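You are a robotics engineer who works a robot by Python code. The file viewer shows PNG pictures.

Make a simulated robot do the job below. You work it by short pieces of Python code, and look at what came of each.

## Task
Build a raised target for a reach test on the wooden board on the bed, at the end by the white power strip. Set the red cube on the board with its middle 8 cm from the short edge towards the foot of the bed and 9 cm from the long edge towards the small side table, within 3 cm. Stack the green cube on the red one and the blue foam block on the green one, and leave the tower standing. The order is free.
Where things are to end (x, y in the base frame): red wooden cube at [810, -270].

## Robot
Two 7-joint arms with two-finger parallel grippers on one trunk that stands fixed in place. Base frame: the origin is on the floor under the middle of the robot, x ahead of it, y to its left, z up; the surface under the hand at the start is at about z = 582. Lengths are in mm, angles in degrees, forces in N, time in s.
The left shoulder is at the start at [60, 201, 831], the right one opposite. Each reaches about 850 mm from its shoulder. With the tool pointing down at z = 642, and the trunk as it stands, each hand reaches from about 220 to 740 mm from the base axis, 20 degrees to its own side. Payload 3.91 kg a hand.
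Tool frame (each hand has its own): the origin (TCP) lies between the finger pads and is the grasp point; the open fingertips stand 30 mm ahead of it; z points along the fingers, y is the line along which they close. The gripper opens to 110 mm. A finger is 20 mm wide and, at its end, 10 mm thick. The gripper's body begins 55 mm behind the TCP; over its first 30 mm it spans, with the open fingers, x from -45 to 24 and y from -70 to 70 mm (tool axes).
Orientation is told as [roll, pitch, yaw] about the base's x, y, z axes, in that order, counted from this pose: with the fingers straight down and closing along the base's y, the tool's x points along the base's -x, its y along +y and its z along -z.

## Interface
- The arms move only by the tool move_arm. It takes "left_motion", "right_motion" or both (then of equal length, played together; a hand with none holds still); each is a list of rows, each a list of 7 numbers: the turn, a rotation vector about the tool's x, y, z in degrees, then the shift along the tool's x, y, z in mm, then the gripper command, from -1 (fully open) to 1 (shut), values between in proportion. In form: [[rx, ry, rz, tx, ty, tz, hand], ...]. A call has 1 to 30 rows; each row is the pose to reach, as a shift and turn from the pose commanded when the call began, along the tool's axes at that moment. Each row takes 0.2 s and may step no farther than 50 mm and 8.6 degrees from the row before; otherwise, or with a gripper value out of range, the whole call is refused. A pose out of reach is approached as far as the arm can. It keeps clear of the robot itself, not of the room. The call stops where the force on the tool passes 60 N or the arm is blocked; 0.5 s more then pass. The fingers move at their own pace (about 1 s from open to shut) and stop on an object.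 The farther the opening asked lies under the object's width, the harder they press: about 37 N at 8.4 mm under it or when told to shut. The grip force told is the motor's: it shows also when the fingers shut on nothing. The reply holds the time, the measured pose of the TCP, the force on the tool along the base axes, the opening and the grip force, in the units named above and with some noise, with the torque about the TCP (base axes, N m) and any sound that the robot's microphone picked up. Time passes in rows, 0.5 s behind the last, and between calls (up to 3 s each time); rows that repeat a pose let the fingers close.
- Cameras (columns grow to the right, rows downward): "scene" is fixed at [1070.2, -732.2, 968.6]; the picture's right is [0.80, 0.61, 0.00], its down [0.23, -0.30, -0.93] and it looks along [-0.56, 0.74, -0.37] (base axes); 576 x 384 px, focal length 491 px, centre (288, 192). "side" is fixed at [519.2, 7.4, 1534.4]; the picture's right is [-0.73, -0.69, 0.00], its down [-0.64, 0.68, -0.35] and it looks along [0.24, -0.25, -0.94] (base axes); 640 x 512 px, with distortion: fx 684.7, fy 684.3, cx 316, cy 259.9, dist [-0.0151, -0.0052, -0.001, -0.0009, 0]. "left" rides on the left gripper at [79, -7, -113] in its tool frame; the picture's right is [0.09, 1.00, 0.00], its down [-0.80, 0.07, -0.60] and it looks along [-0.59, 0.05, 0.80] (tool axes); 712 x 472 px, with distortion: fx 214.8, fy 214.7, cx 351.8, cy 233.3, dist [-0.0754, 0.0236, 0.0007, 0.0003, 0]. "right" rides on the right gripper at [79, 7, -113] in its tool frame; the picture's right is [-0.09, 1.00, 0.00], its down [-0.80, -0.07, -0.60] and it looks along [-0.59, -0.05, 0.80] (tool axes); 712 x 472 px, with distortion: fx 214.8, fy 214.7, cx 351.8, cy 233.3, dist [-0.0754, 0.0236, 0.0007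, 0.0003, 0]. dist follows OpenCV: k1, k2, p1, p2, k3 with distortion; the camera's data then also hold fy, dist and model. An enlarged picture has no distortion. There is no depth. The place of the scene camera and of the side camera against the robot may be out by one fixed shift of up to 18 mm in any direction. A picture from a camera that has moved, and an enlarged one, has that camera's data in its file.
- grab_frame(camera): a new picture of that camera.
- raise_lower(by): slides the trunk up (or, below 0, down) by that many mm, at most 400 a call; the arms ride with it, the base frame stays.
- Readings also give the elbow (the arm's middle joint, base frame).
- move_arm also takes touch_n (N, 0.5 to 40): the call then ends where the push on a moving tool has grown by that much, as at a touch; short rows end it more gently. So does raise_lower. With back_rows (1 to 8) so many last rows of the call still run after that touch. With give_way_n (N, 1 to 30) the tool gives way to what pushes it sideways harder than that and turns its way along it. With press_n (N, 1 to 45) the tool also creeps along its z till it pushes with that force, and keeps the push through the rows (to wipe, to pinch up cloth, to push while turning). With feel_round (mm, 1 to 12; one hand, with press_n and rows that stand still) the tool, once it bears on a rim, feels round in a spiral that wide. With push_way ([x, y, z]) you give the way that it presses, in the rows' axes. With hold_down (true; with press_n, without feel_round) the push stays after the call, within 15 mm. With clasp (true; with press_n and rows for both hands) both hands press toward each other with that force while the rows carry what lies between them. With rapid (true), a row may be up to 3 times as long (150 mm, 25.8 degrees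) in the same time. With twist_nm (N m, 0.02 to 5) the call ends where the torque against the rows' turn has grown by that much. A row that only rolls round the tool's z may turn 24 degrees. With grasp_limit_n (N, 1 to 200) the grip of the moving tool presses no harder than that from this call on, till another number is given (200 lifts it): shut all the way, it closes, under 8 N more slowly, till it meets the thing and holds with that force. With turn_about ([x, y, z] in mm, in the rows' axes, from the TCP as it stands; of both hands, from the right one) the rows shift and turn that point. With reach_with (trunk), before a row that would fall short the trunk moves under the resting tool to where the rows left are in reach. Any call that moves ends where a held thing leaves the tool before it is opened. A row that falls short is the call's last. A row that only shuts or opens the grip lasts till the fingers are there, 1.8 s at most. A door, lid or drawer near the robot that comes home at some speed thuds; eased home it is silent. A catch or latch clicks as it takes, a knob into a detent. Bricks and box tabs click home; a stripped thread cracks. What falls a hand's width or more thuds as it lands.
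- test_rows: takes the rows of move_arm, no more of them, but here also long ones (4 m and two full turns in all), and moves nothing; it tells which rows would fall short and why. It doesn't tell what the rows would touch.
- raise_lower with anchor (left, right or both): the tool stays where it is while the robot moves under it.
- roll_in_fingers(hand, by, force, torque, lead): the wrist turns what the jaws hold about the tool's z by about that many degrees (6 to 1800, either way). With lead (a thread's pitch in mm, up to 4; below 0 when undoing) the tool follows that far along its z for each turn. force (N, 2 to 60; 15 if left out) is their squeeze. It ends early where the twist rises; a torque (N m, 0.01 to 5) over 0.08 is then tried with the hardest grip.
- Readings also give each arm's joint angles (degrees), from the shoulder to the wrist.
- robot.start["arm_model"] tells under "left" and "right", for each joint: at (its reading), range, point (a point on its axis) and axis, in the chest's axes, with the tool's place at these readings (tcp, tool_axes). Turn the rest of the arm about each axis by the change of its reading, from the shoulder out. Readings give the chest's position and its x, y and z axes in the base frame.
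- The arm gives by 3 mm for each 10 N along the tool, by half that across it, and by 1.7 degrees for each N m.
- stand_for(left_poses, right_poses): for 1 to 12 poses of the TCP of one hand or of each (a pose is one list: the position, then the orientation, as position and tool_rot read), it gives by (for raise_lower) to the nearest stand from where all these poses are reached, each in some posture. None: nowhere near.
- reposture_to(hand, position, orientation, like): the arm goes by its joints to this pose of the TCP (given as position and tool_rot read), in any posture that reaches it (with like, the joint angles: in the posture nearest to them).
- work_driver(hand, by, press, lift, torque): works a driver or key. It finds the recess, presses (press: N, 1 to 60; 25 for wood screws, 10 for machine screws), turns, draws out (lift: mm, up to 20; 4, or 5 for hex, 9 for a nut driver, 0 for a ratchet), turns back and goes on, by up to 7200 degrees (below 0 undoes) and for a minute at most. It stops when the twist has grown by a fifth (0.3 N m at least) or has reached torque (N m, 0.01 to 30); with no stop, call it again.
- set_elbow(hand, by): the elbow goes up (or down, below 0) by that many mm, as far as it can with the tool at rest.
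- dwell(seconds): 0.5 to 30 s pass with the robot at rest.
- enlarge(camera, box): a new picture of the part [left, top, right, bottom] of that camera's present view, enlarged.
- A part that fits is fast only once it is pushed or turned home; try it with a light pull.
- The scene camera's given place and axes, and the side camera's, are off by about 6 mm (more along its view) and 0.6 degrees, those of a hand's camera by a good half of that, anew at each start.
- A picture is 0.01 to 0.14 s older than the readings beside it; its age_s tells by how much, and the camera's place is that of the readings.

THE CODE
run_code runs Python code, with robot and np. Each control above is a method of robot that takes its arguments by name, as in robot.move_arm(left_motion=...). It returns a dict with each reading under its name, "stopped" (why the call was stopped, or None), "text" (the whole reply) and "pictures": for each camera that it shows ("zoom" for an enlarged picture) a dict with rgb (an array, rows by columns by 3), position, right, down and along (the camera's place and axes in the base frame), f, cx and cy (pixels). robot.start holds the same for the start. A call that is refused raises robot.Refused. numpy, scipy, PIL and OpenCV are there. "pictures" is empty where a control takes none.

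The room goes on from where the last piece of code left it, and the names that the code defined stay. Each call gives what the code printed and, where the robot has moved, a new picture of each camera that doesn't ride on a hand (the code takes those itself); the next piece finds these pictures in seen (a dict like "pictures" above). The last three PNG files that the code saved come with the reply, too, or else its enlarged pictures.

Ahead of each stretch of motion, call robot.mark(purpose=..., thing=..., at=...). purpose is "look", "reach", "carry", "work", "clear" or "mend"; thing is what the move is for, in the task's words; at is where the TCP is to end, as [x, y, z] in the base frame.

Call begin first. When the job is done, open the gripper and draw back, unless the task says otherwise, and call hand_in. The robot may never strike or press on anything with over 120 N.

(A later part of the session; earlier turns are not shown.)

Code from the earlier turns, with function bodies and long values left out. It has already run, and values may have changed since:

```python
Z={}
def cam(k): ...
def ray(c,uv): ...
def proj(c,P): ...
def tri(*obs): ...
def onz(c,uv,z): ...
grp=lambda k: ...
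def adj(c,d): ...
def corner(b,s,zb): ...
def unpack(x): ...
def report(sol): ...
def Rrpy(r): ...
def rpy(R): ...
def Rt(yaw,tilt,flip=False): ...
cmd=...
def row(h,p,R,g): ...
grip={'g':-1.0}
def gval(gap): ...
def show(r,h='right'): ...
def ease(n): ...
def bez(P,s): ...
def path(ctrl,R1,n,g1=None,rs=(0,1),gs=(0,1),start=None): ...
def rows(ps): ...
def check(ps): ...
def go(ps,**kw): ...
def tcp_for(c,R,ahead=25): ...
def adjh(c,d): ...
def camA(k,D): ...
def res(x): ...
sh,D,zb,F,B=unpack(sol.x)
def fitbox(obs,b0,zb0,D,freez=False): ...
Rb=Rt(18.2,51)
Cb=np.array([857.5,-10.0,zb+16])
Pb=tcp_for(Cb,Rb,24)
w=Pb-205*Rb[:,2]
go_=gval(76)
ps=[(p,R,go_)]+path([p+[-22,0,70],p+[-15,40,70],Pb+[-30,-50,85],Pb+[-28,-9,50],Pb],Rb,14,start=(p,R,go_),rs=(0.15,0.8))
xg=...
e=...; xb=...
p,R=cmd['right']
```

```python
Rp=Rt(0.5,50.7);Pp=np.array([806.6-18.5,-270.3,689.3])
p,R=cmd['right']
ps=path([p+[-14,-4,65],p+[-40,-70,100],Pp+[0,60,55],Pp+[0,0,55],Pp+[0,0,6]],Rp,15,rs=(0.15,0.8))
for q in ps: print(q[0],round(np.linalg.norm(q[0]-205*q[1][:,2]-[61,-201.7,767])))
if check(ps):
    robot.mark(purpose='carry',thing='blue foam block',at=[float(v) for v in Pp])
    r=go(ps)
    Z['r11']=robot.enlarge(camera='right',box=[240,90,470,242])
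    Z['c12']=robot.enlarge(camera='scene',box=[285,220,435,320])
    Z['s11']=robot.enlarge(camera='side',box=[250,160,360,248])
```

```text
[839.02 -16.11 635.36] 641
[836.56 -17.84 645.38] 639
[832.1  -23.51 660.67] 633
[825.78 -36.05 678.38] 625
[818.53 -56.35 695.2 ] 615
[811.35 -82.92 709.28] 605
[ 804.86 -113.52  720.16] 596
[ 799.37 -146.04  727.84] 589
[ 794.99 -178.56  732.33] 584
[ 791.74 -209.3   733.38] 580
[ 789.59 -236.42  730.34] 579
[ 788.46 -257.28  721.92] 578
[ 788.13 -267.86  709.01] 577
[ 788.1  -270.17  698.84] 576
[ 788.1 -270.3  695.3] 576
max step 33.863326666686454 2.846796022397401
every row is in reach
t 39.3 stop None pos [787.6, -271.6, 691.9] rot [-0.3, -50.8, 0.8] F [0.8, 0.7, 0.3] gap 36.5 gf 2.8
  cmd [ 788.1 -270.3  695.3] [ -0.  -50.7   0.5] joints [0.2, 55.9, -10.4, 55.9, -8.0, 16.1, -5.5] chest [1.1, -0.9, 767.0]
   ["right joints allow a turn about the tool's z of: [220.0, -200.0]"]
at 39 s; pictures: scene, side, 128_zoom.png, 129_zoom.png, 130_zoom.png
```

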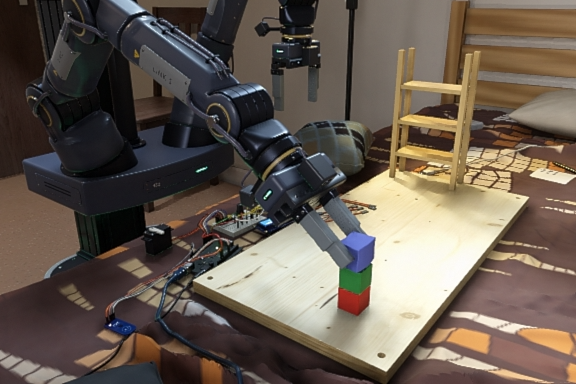

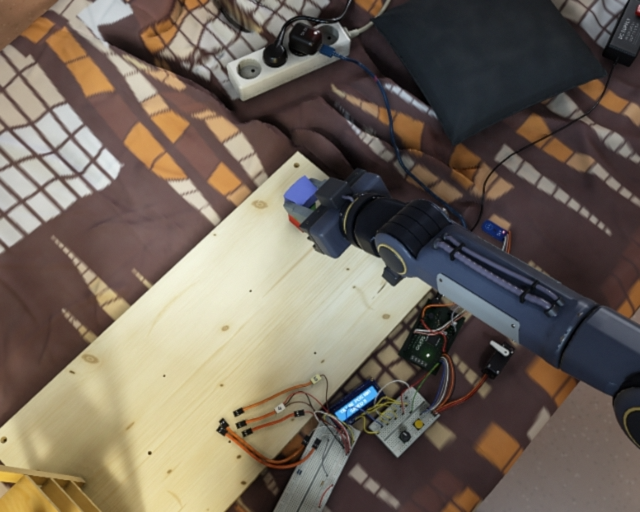

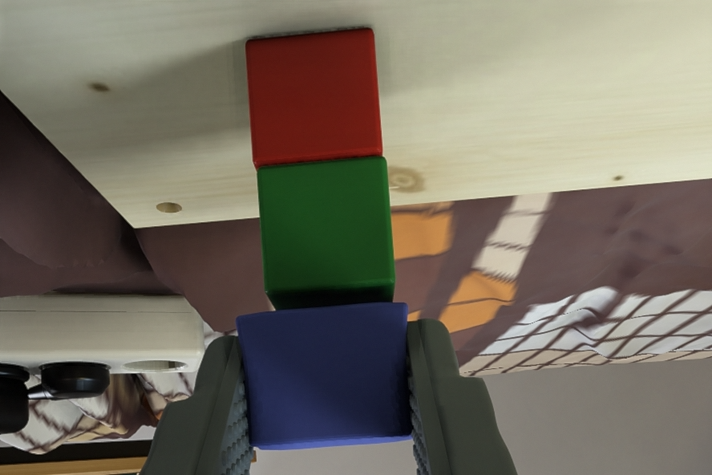

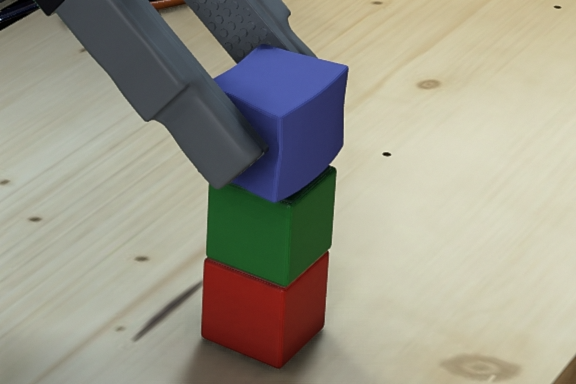

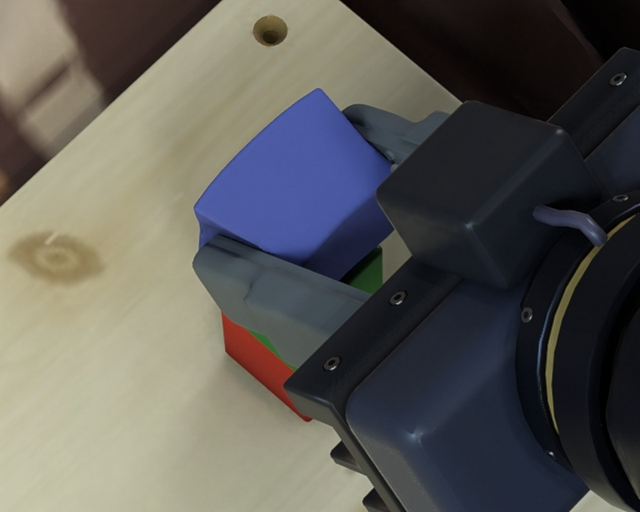

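```python
a=tri((camA('s11',D),(319,88)),(camA('c12',D),(277,115)));b=tri((camA('s11',D),(194,208)),(camA('c12',D),(348,66)));c_=tri((camA('s11',D),(285,262)),(camA('c12',D),(259,44)))
print(a,b,c_)
d=tri((camA('r11',D),(237,316)),(camA('c12',D),(213,176)));print(d)
mid=(a[0]+b[0])/2;print('front mid',mid,'green front',xg[0]+14.7)
dx=float(np.clip((xg[0]+14.7)-mid[0],-2,2))*0.7
p,R=cmd['right'];g=grip['g']
r=go([(p+np.array([dx*s,2*s,-z]),R,g) for s,z in ((0.5,1),(1,2.2),(1,3.2),(1,3.7))])
Z['r12']=robot.enlarge(camera='right',box=[280,130,430,230])
Z['c13']=robot.enlarge(camera='scene',box=[285,220,435,320])
```

```text
(array([ 820.22, -294.12,  694.83]), [0.5, 0.5]) (array([ 820.64, -251.66,  693.9 ]), [0.1, 0.1]) (array([ 793.51, -256.5 ,  695.54]), [1.8, 1.8])
(array([ 796.36, -291.76,  663.58]), [1.4, 1.4])
front mid [ 820.43 -272.89  694.36] green front 821.2572187975367
t 40.6 stop None pos [789.5, -268.6, 688.5] rot [-0.3, -50.8, 0.8] F [0.4, -0.8, 0.4] gap 36.5 gf 2.5
  cmd [ 788.68 -268.3   691.6 ] [ -0.  -50.7   0.5] joints [-0.1, 56.5, -10.7, 55.8, -8.0, 15.8, -5.1] chest [1.1, -0.9, 767.0]
   ["right joints allow a turn about the tool's z of: [220.0, -200.0]"]
at 41 s; pictures: scene, side, 133_zoom.png, 134_zoom.png
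```

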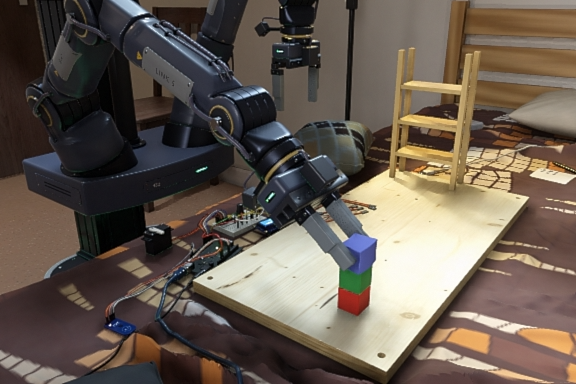

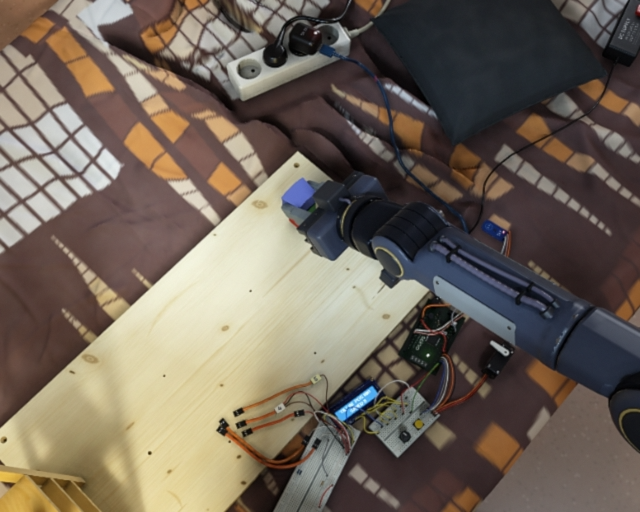

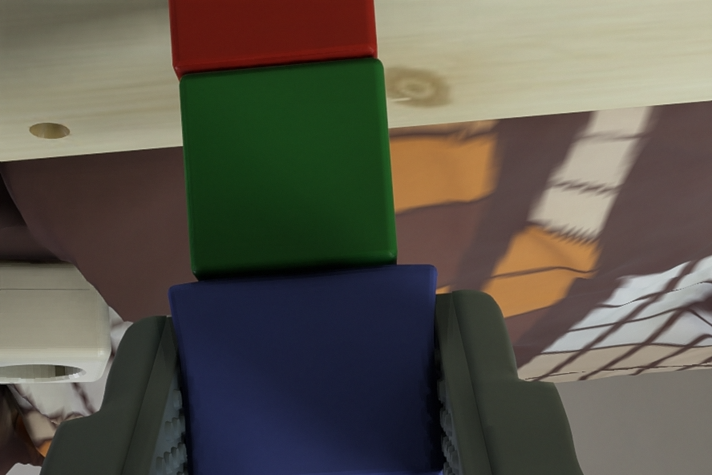

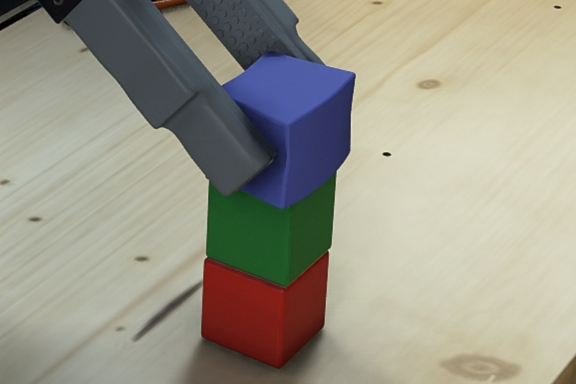

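```python
p,R=cmd['right']
end=p-130*R[:,2]+[0,0,35]
robot.mark(purpose='clear',thing='blue foam block',at=[float(v) for v in end])
ps=[(p,R,gval(x)) for x in (42,50,78)]+path([p-50*R[:,2],end],R,8,g1=-1.0,start=(p,R,gval(78)),gs=(0,0.6))
if check(ps):
    r=go(ps)
    Z['r13']=robot.enlarge(camera='right',box=[270,90,450,210])
    Z['c14']=robot.enlarge(camera='scene',box=[270,220,450,340])
    Z['s14']=robot.enlarge(camera='side',box=[230,140,370,252])
```

```text
max step 29.641293224382107 0.0
every row is in reach
t 43.6 stop None pos [688.1, -271.0, 806.1] rot [-0.3, -50.6, 0.8] F [-0.3, 0.0, -0.9] gap 109.8 gf 0.0
  cmd [ 688.08 -269.18  808.94] [ -0.  -50.7   0.5] joints [-10.0, 32.0, -16.9, 78.8, -10.4, 18.5, -2.1] chest [0.8, -0.9, 767.0]
   ["right joints allow a turn about the tool's z of: [230.0, -210.0]"]
at 44 s; pictures: scene, side, 138_zoom.png, 139_zoom.png, 140_zoom.png
```

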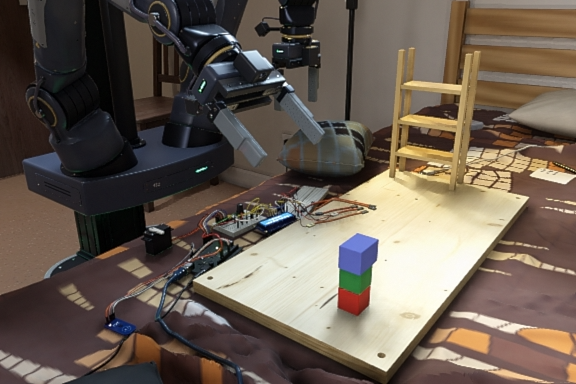

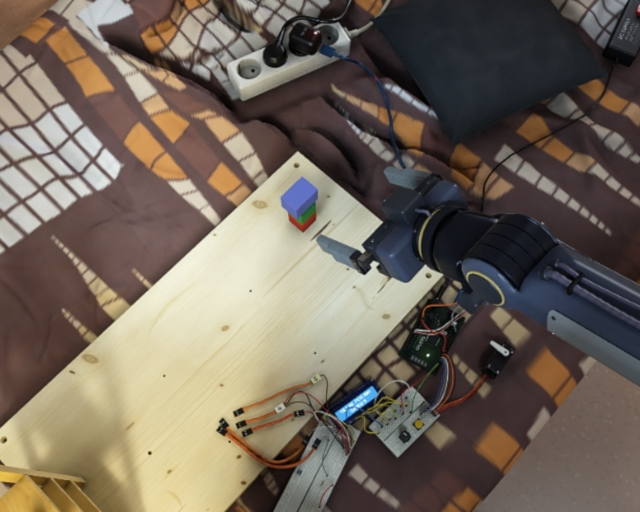

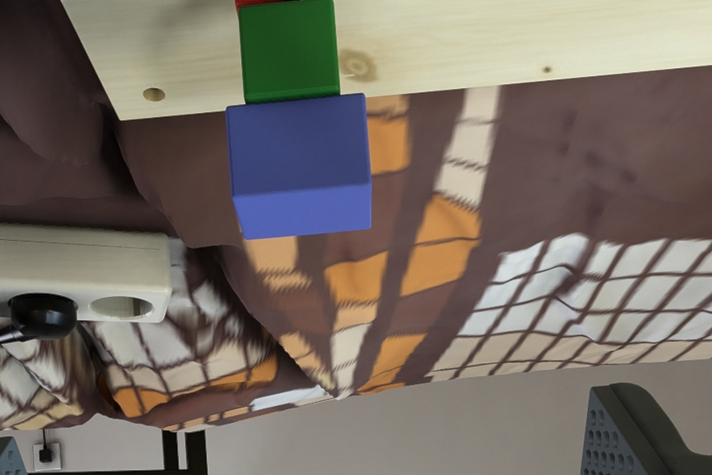

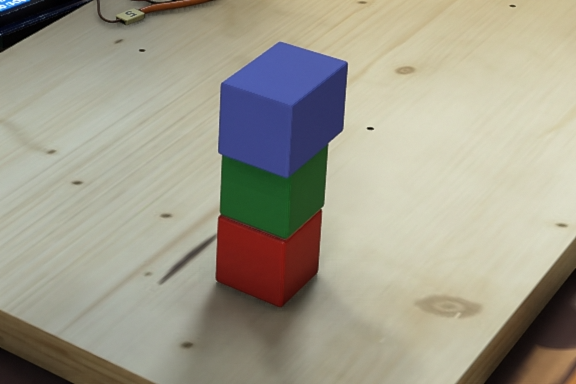

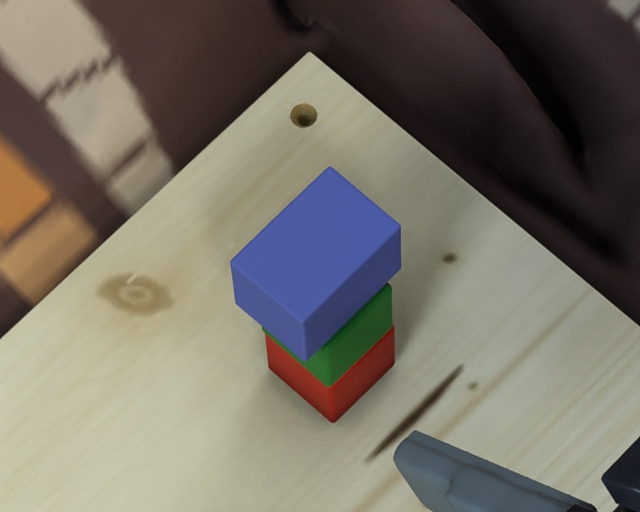

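```python
xr,e=fitbox([('s14',(333,423),(-1,1,0)),('s14',(268,369),(1,1,0)),('s14',(395,362),(-1,-1,0)),('c14',(282,307),(1,-1,0)),('c14',(216,280),(-1,-1,0)),('c14',(319,271),(1,1,0))],np.r_[807,-270,0,B[1][3:]],zb,D);print('red',xr,e)
xb,e=fitbox([('s14',(330,166),(1,-1,1)),('s14',(231,261),(1,1,1)),('s14',(401,226),(-1,-1,1)),('s14',(303,321),(-1,1,1)),('c14',(280,41),(-1,1,1)),('c14',(348,61),(1,1,1)),('c14',(293,105),(1,-1,1)),('c14',(220,83),(-1,-1,1))],np.r_[807,-270,0,B[2][3:]],zb+60,D,True);print('blue',xb,e)
c=onz(camA('s14',D),(309,51),zb);print('corner',c,'to long edge',c[0]-xr[0],'to short edge',xr[1]-c[1])
```

```text
red [ 806.73 -271.46    0.97] 1.5336488917625957
blue [ 808.83 -270.08    0.46  661.53] 1.272747711164584
corner [ 892.17 -350.51  600.81] to long edge 85.43767772704064 to short edge 79.05000723836025
at 44 s; pictures: none, as the robot has not moved
```

Request:
hand_in()

```text
Handed in.
```

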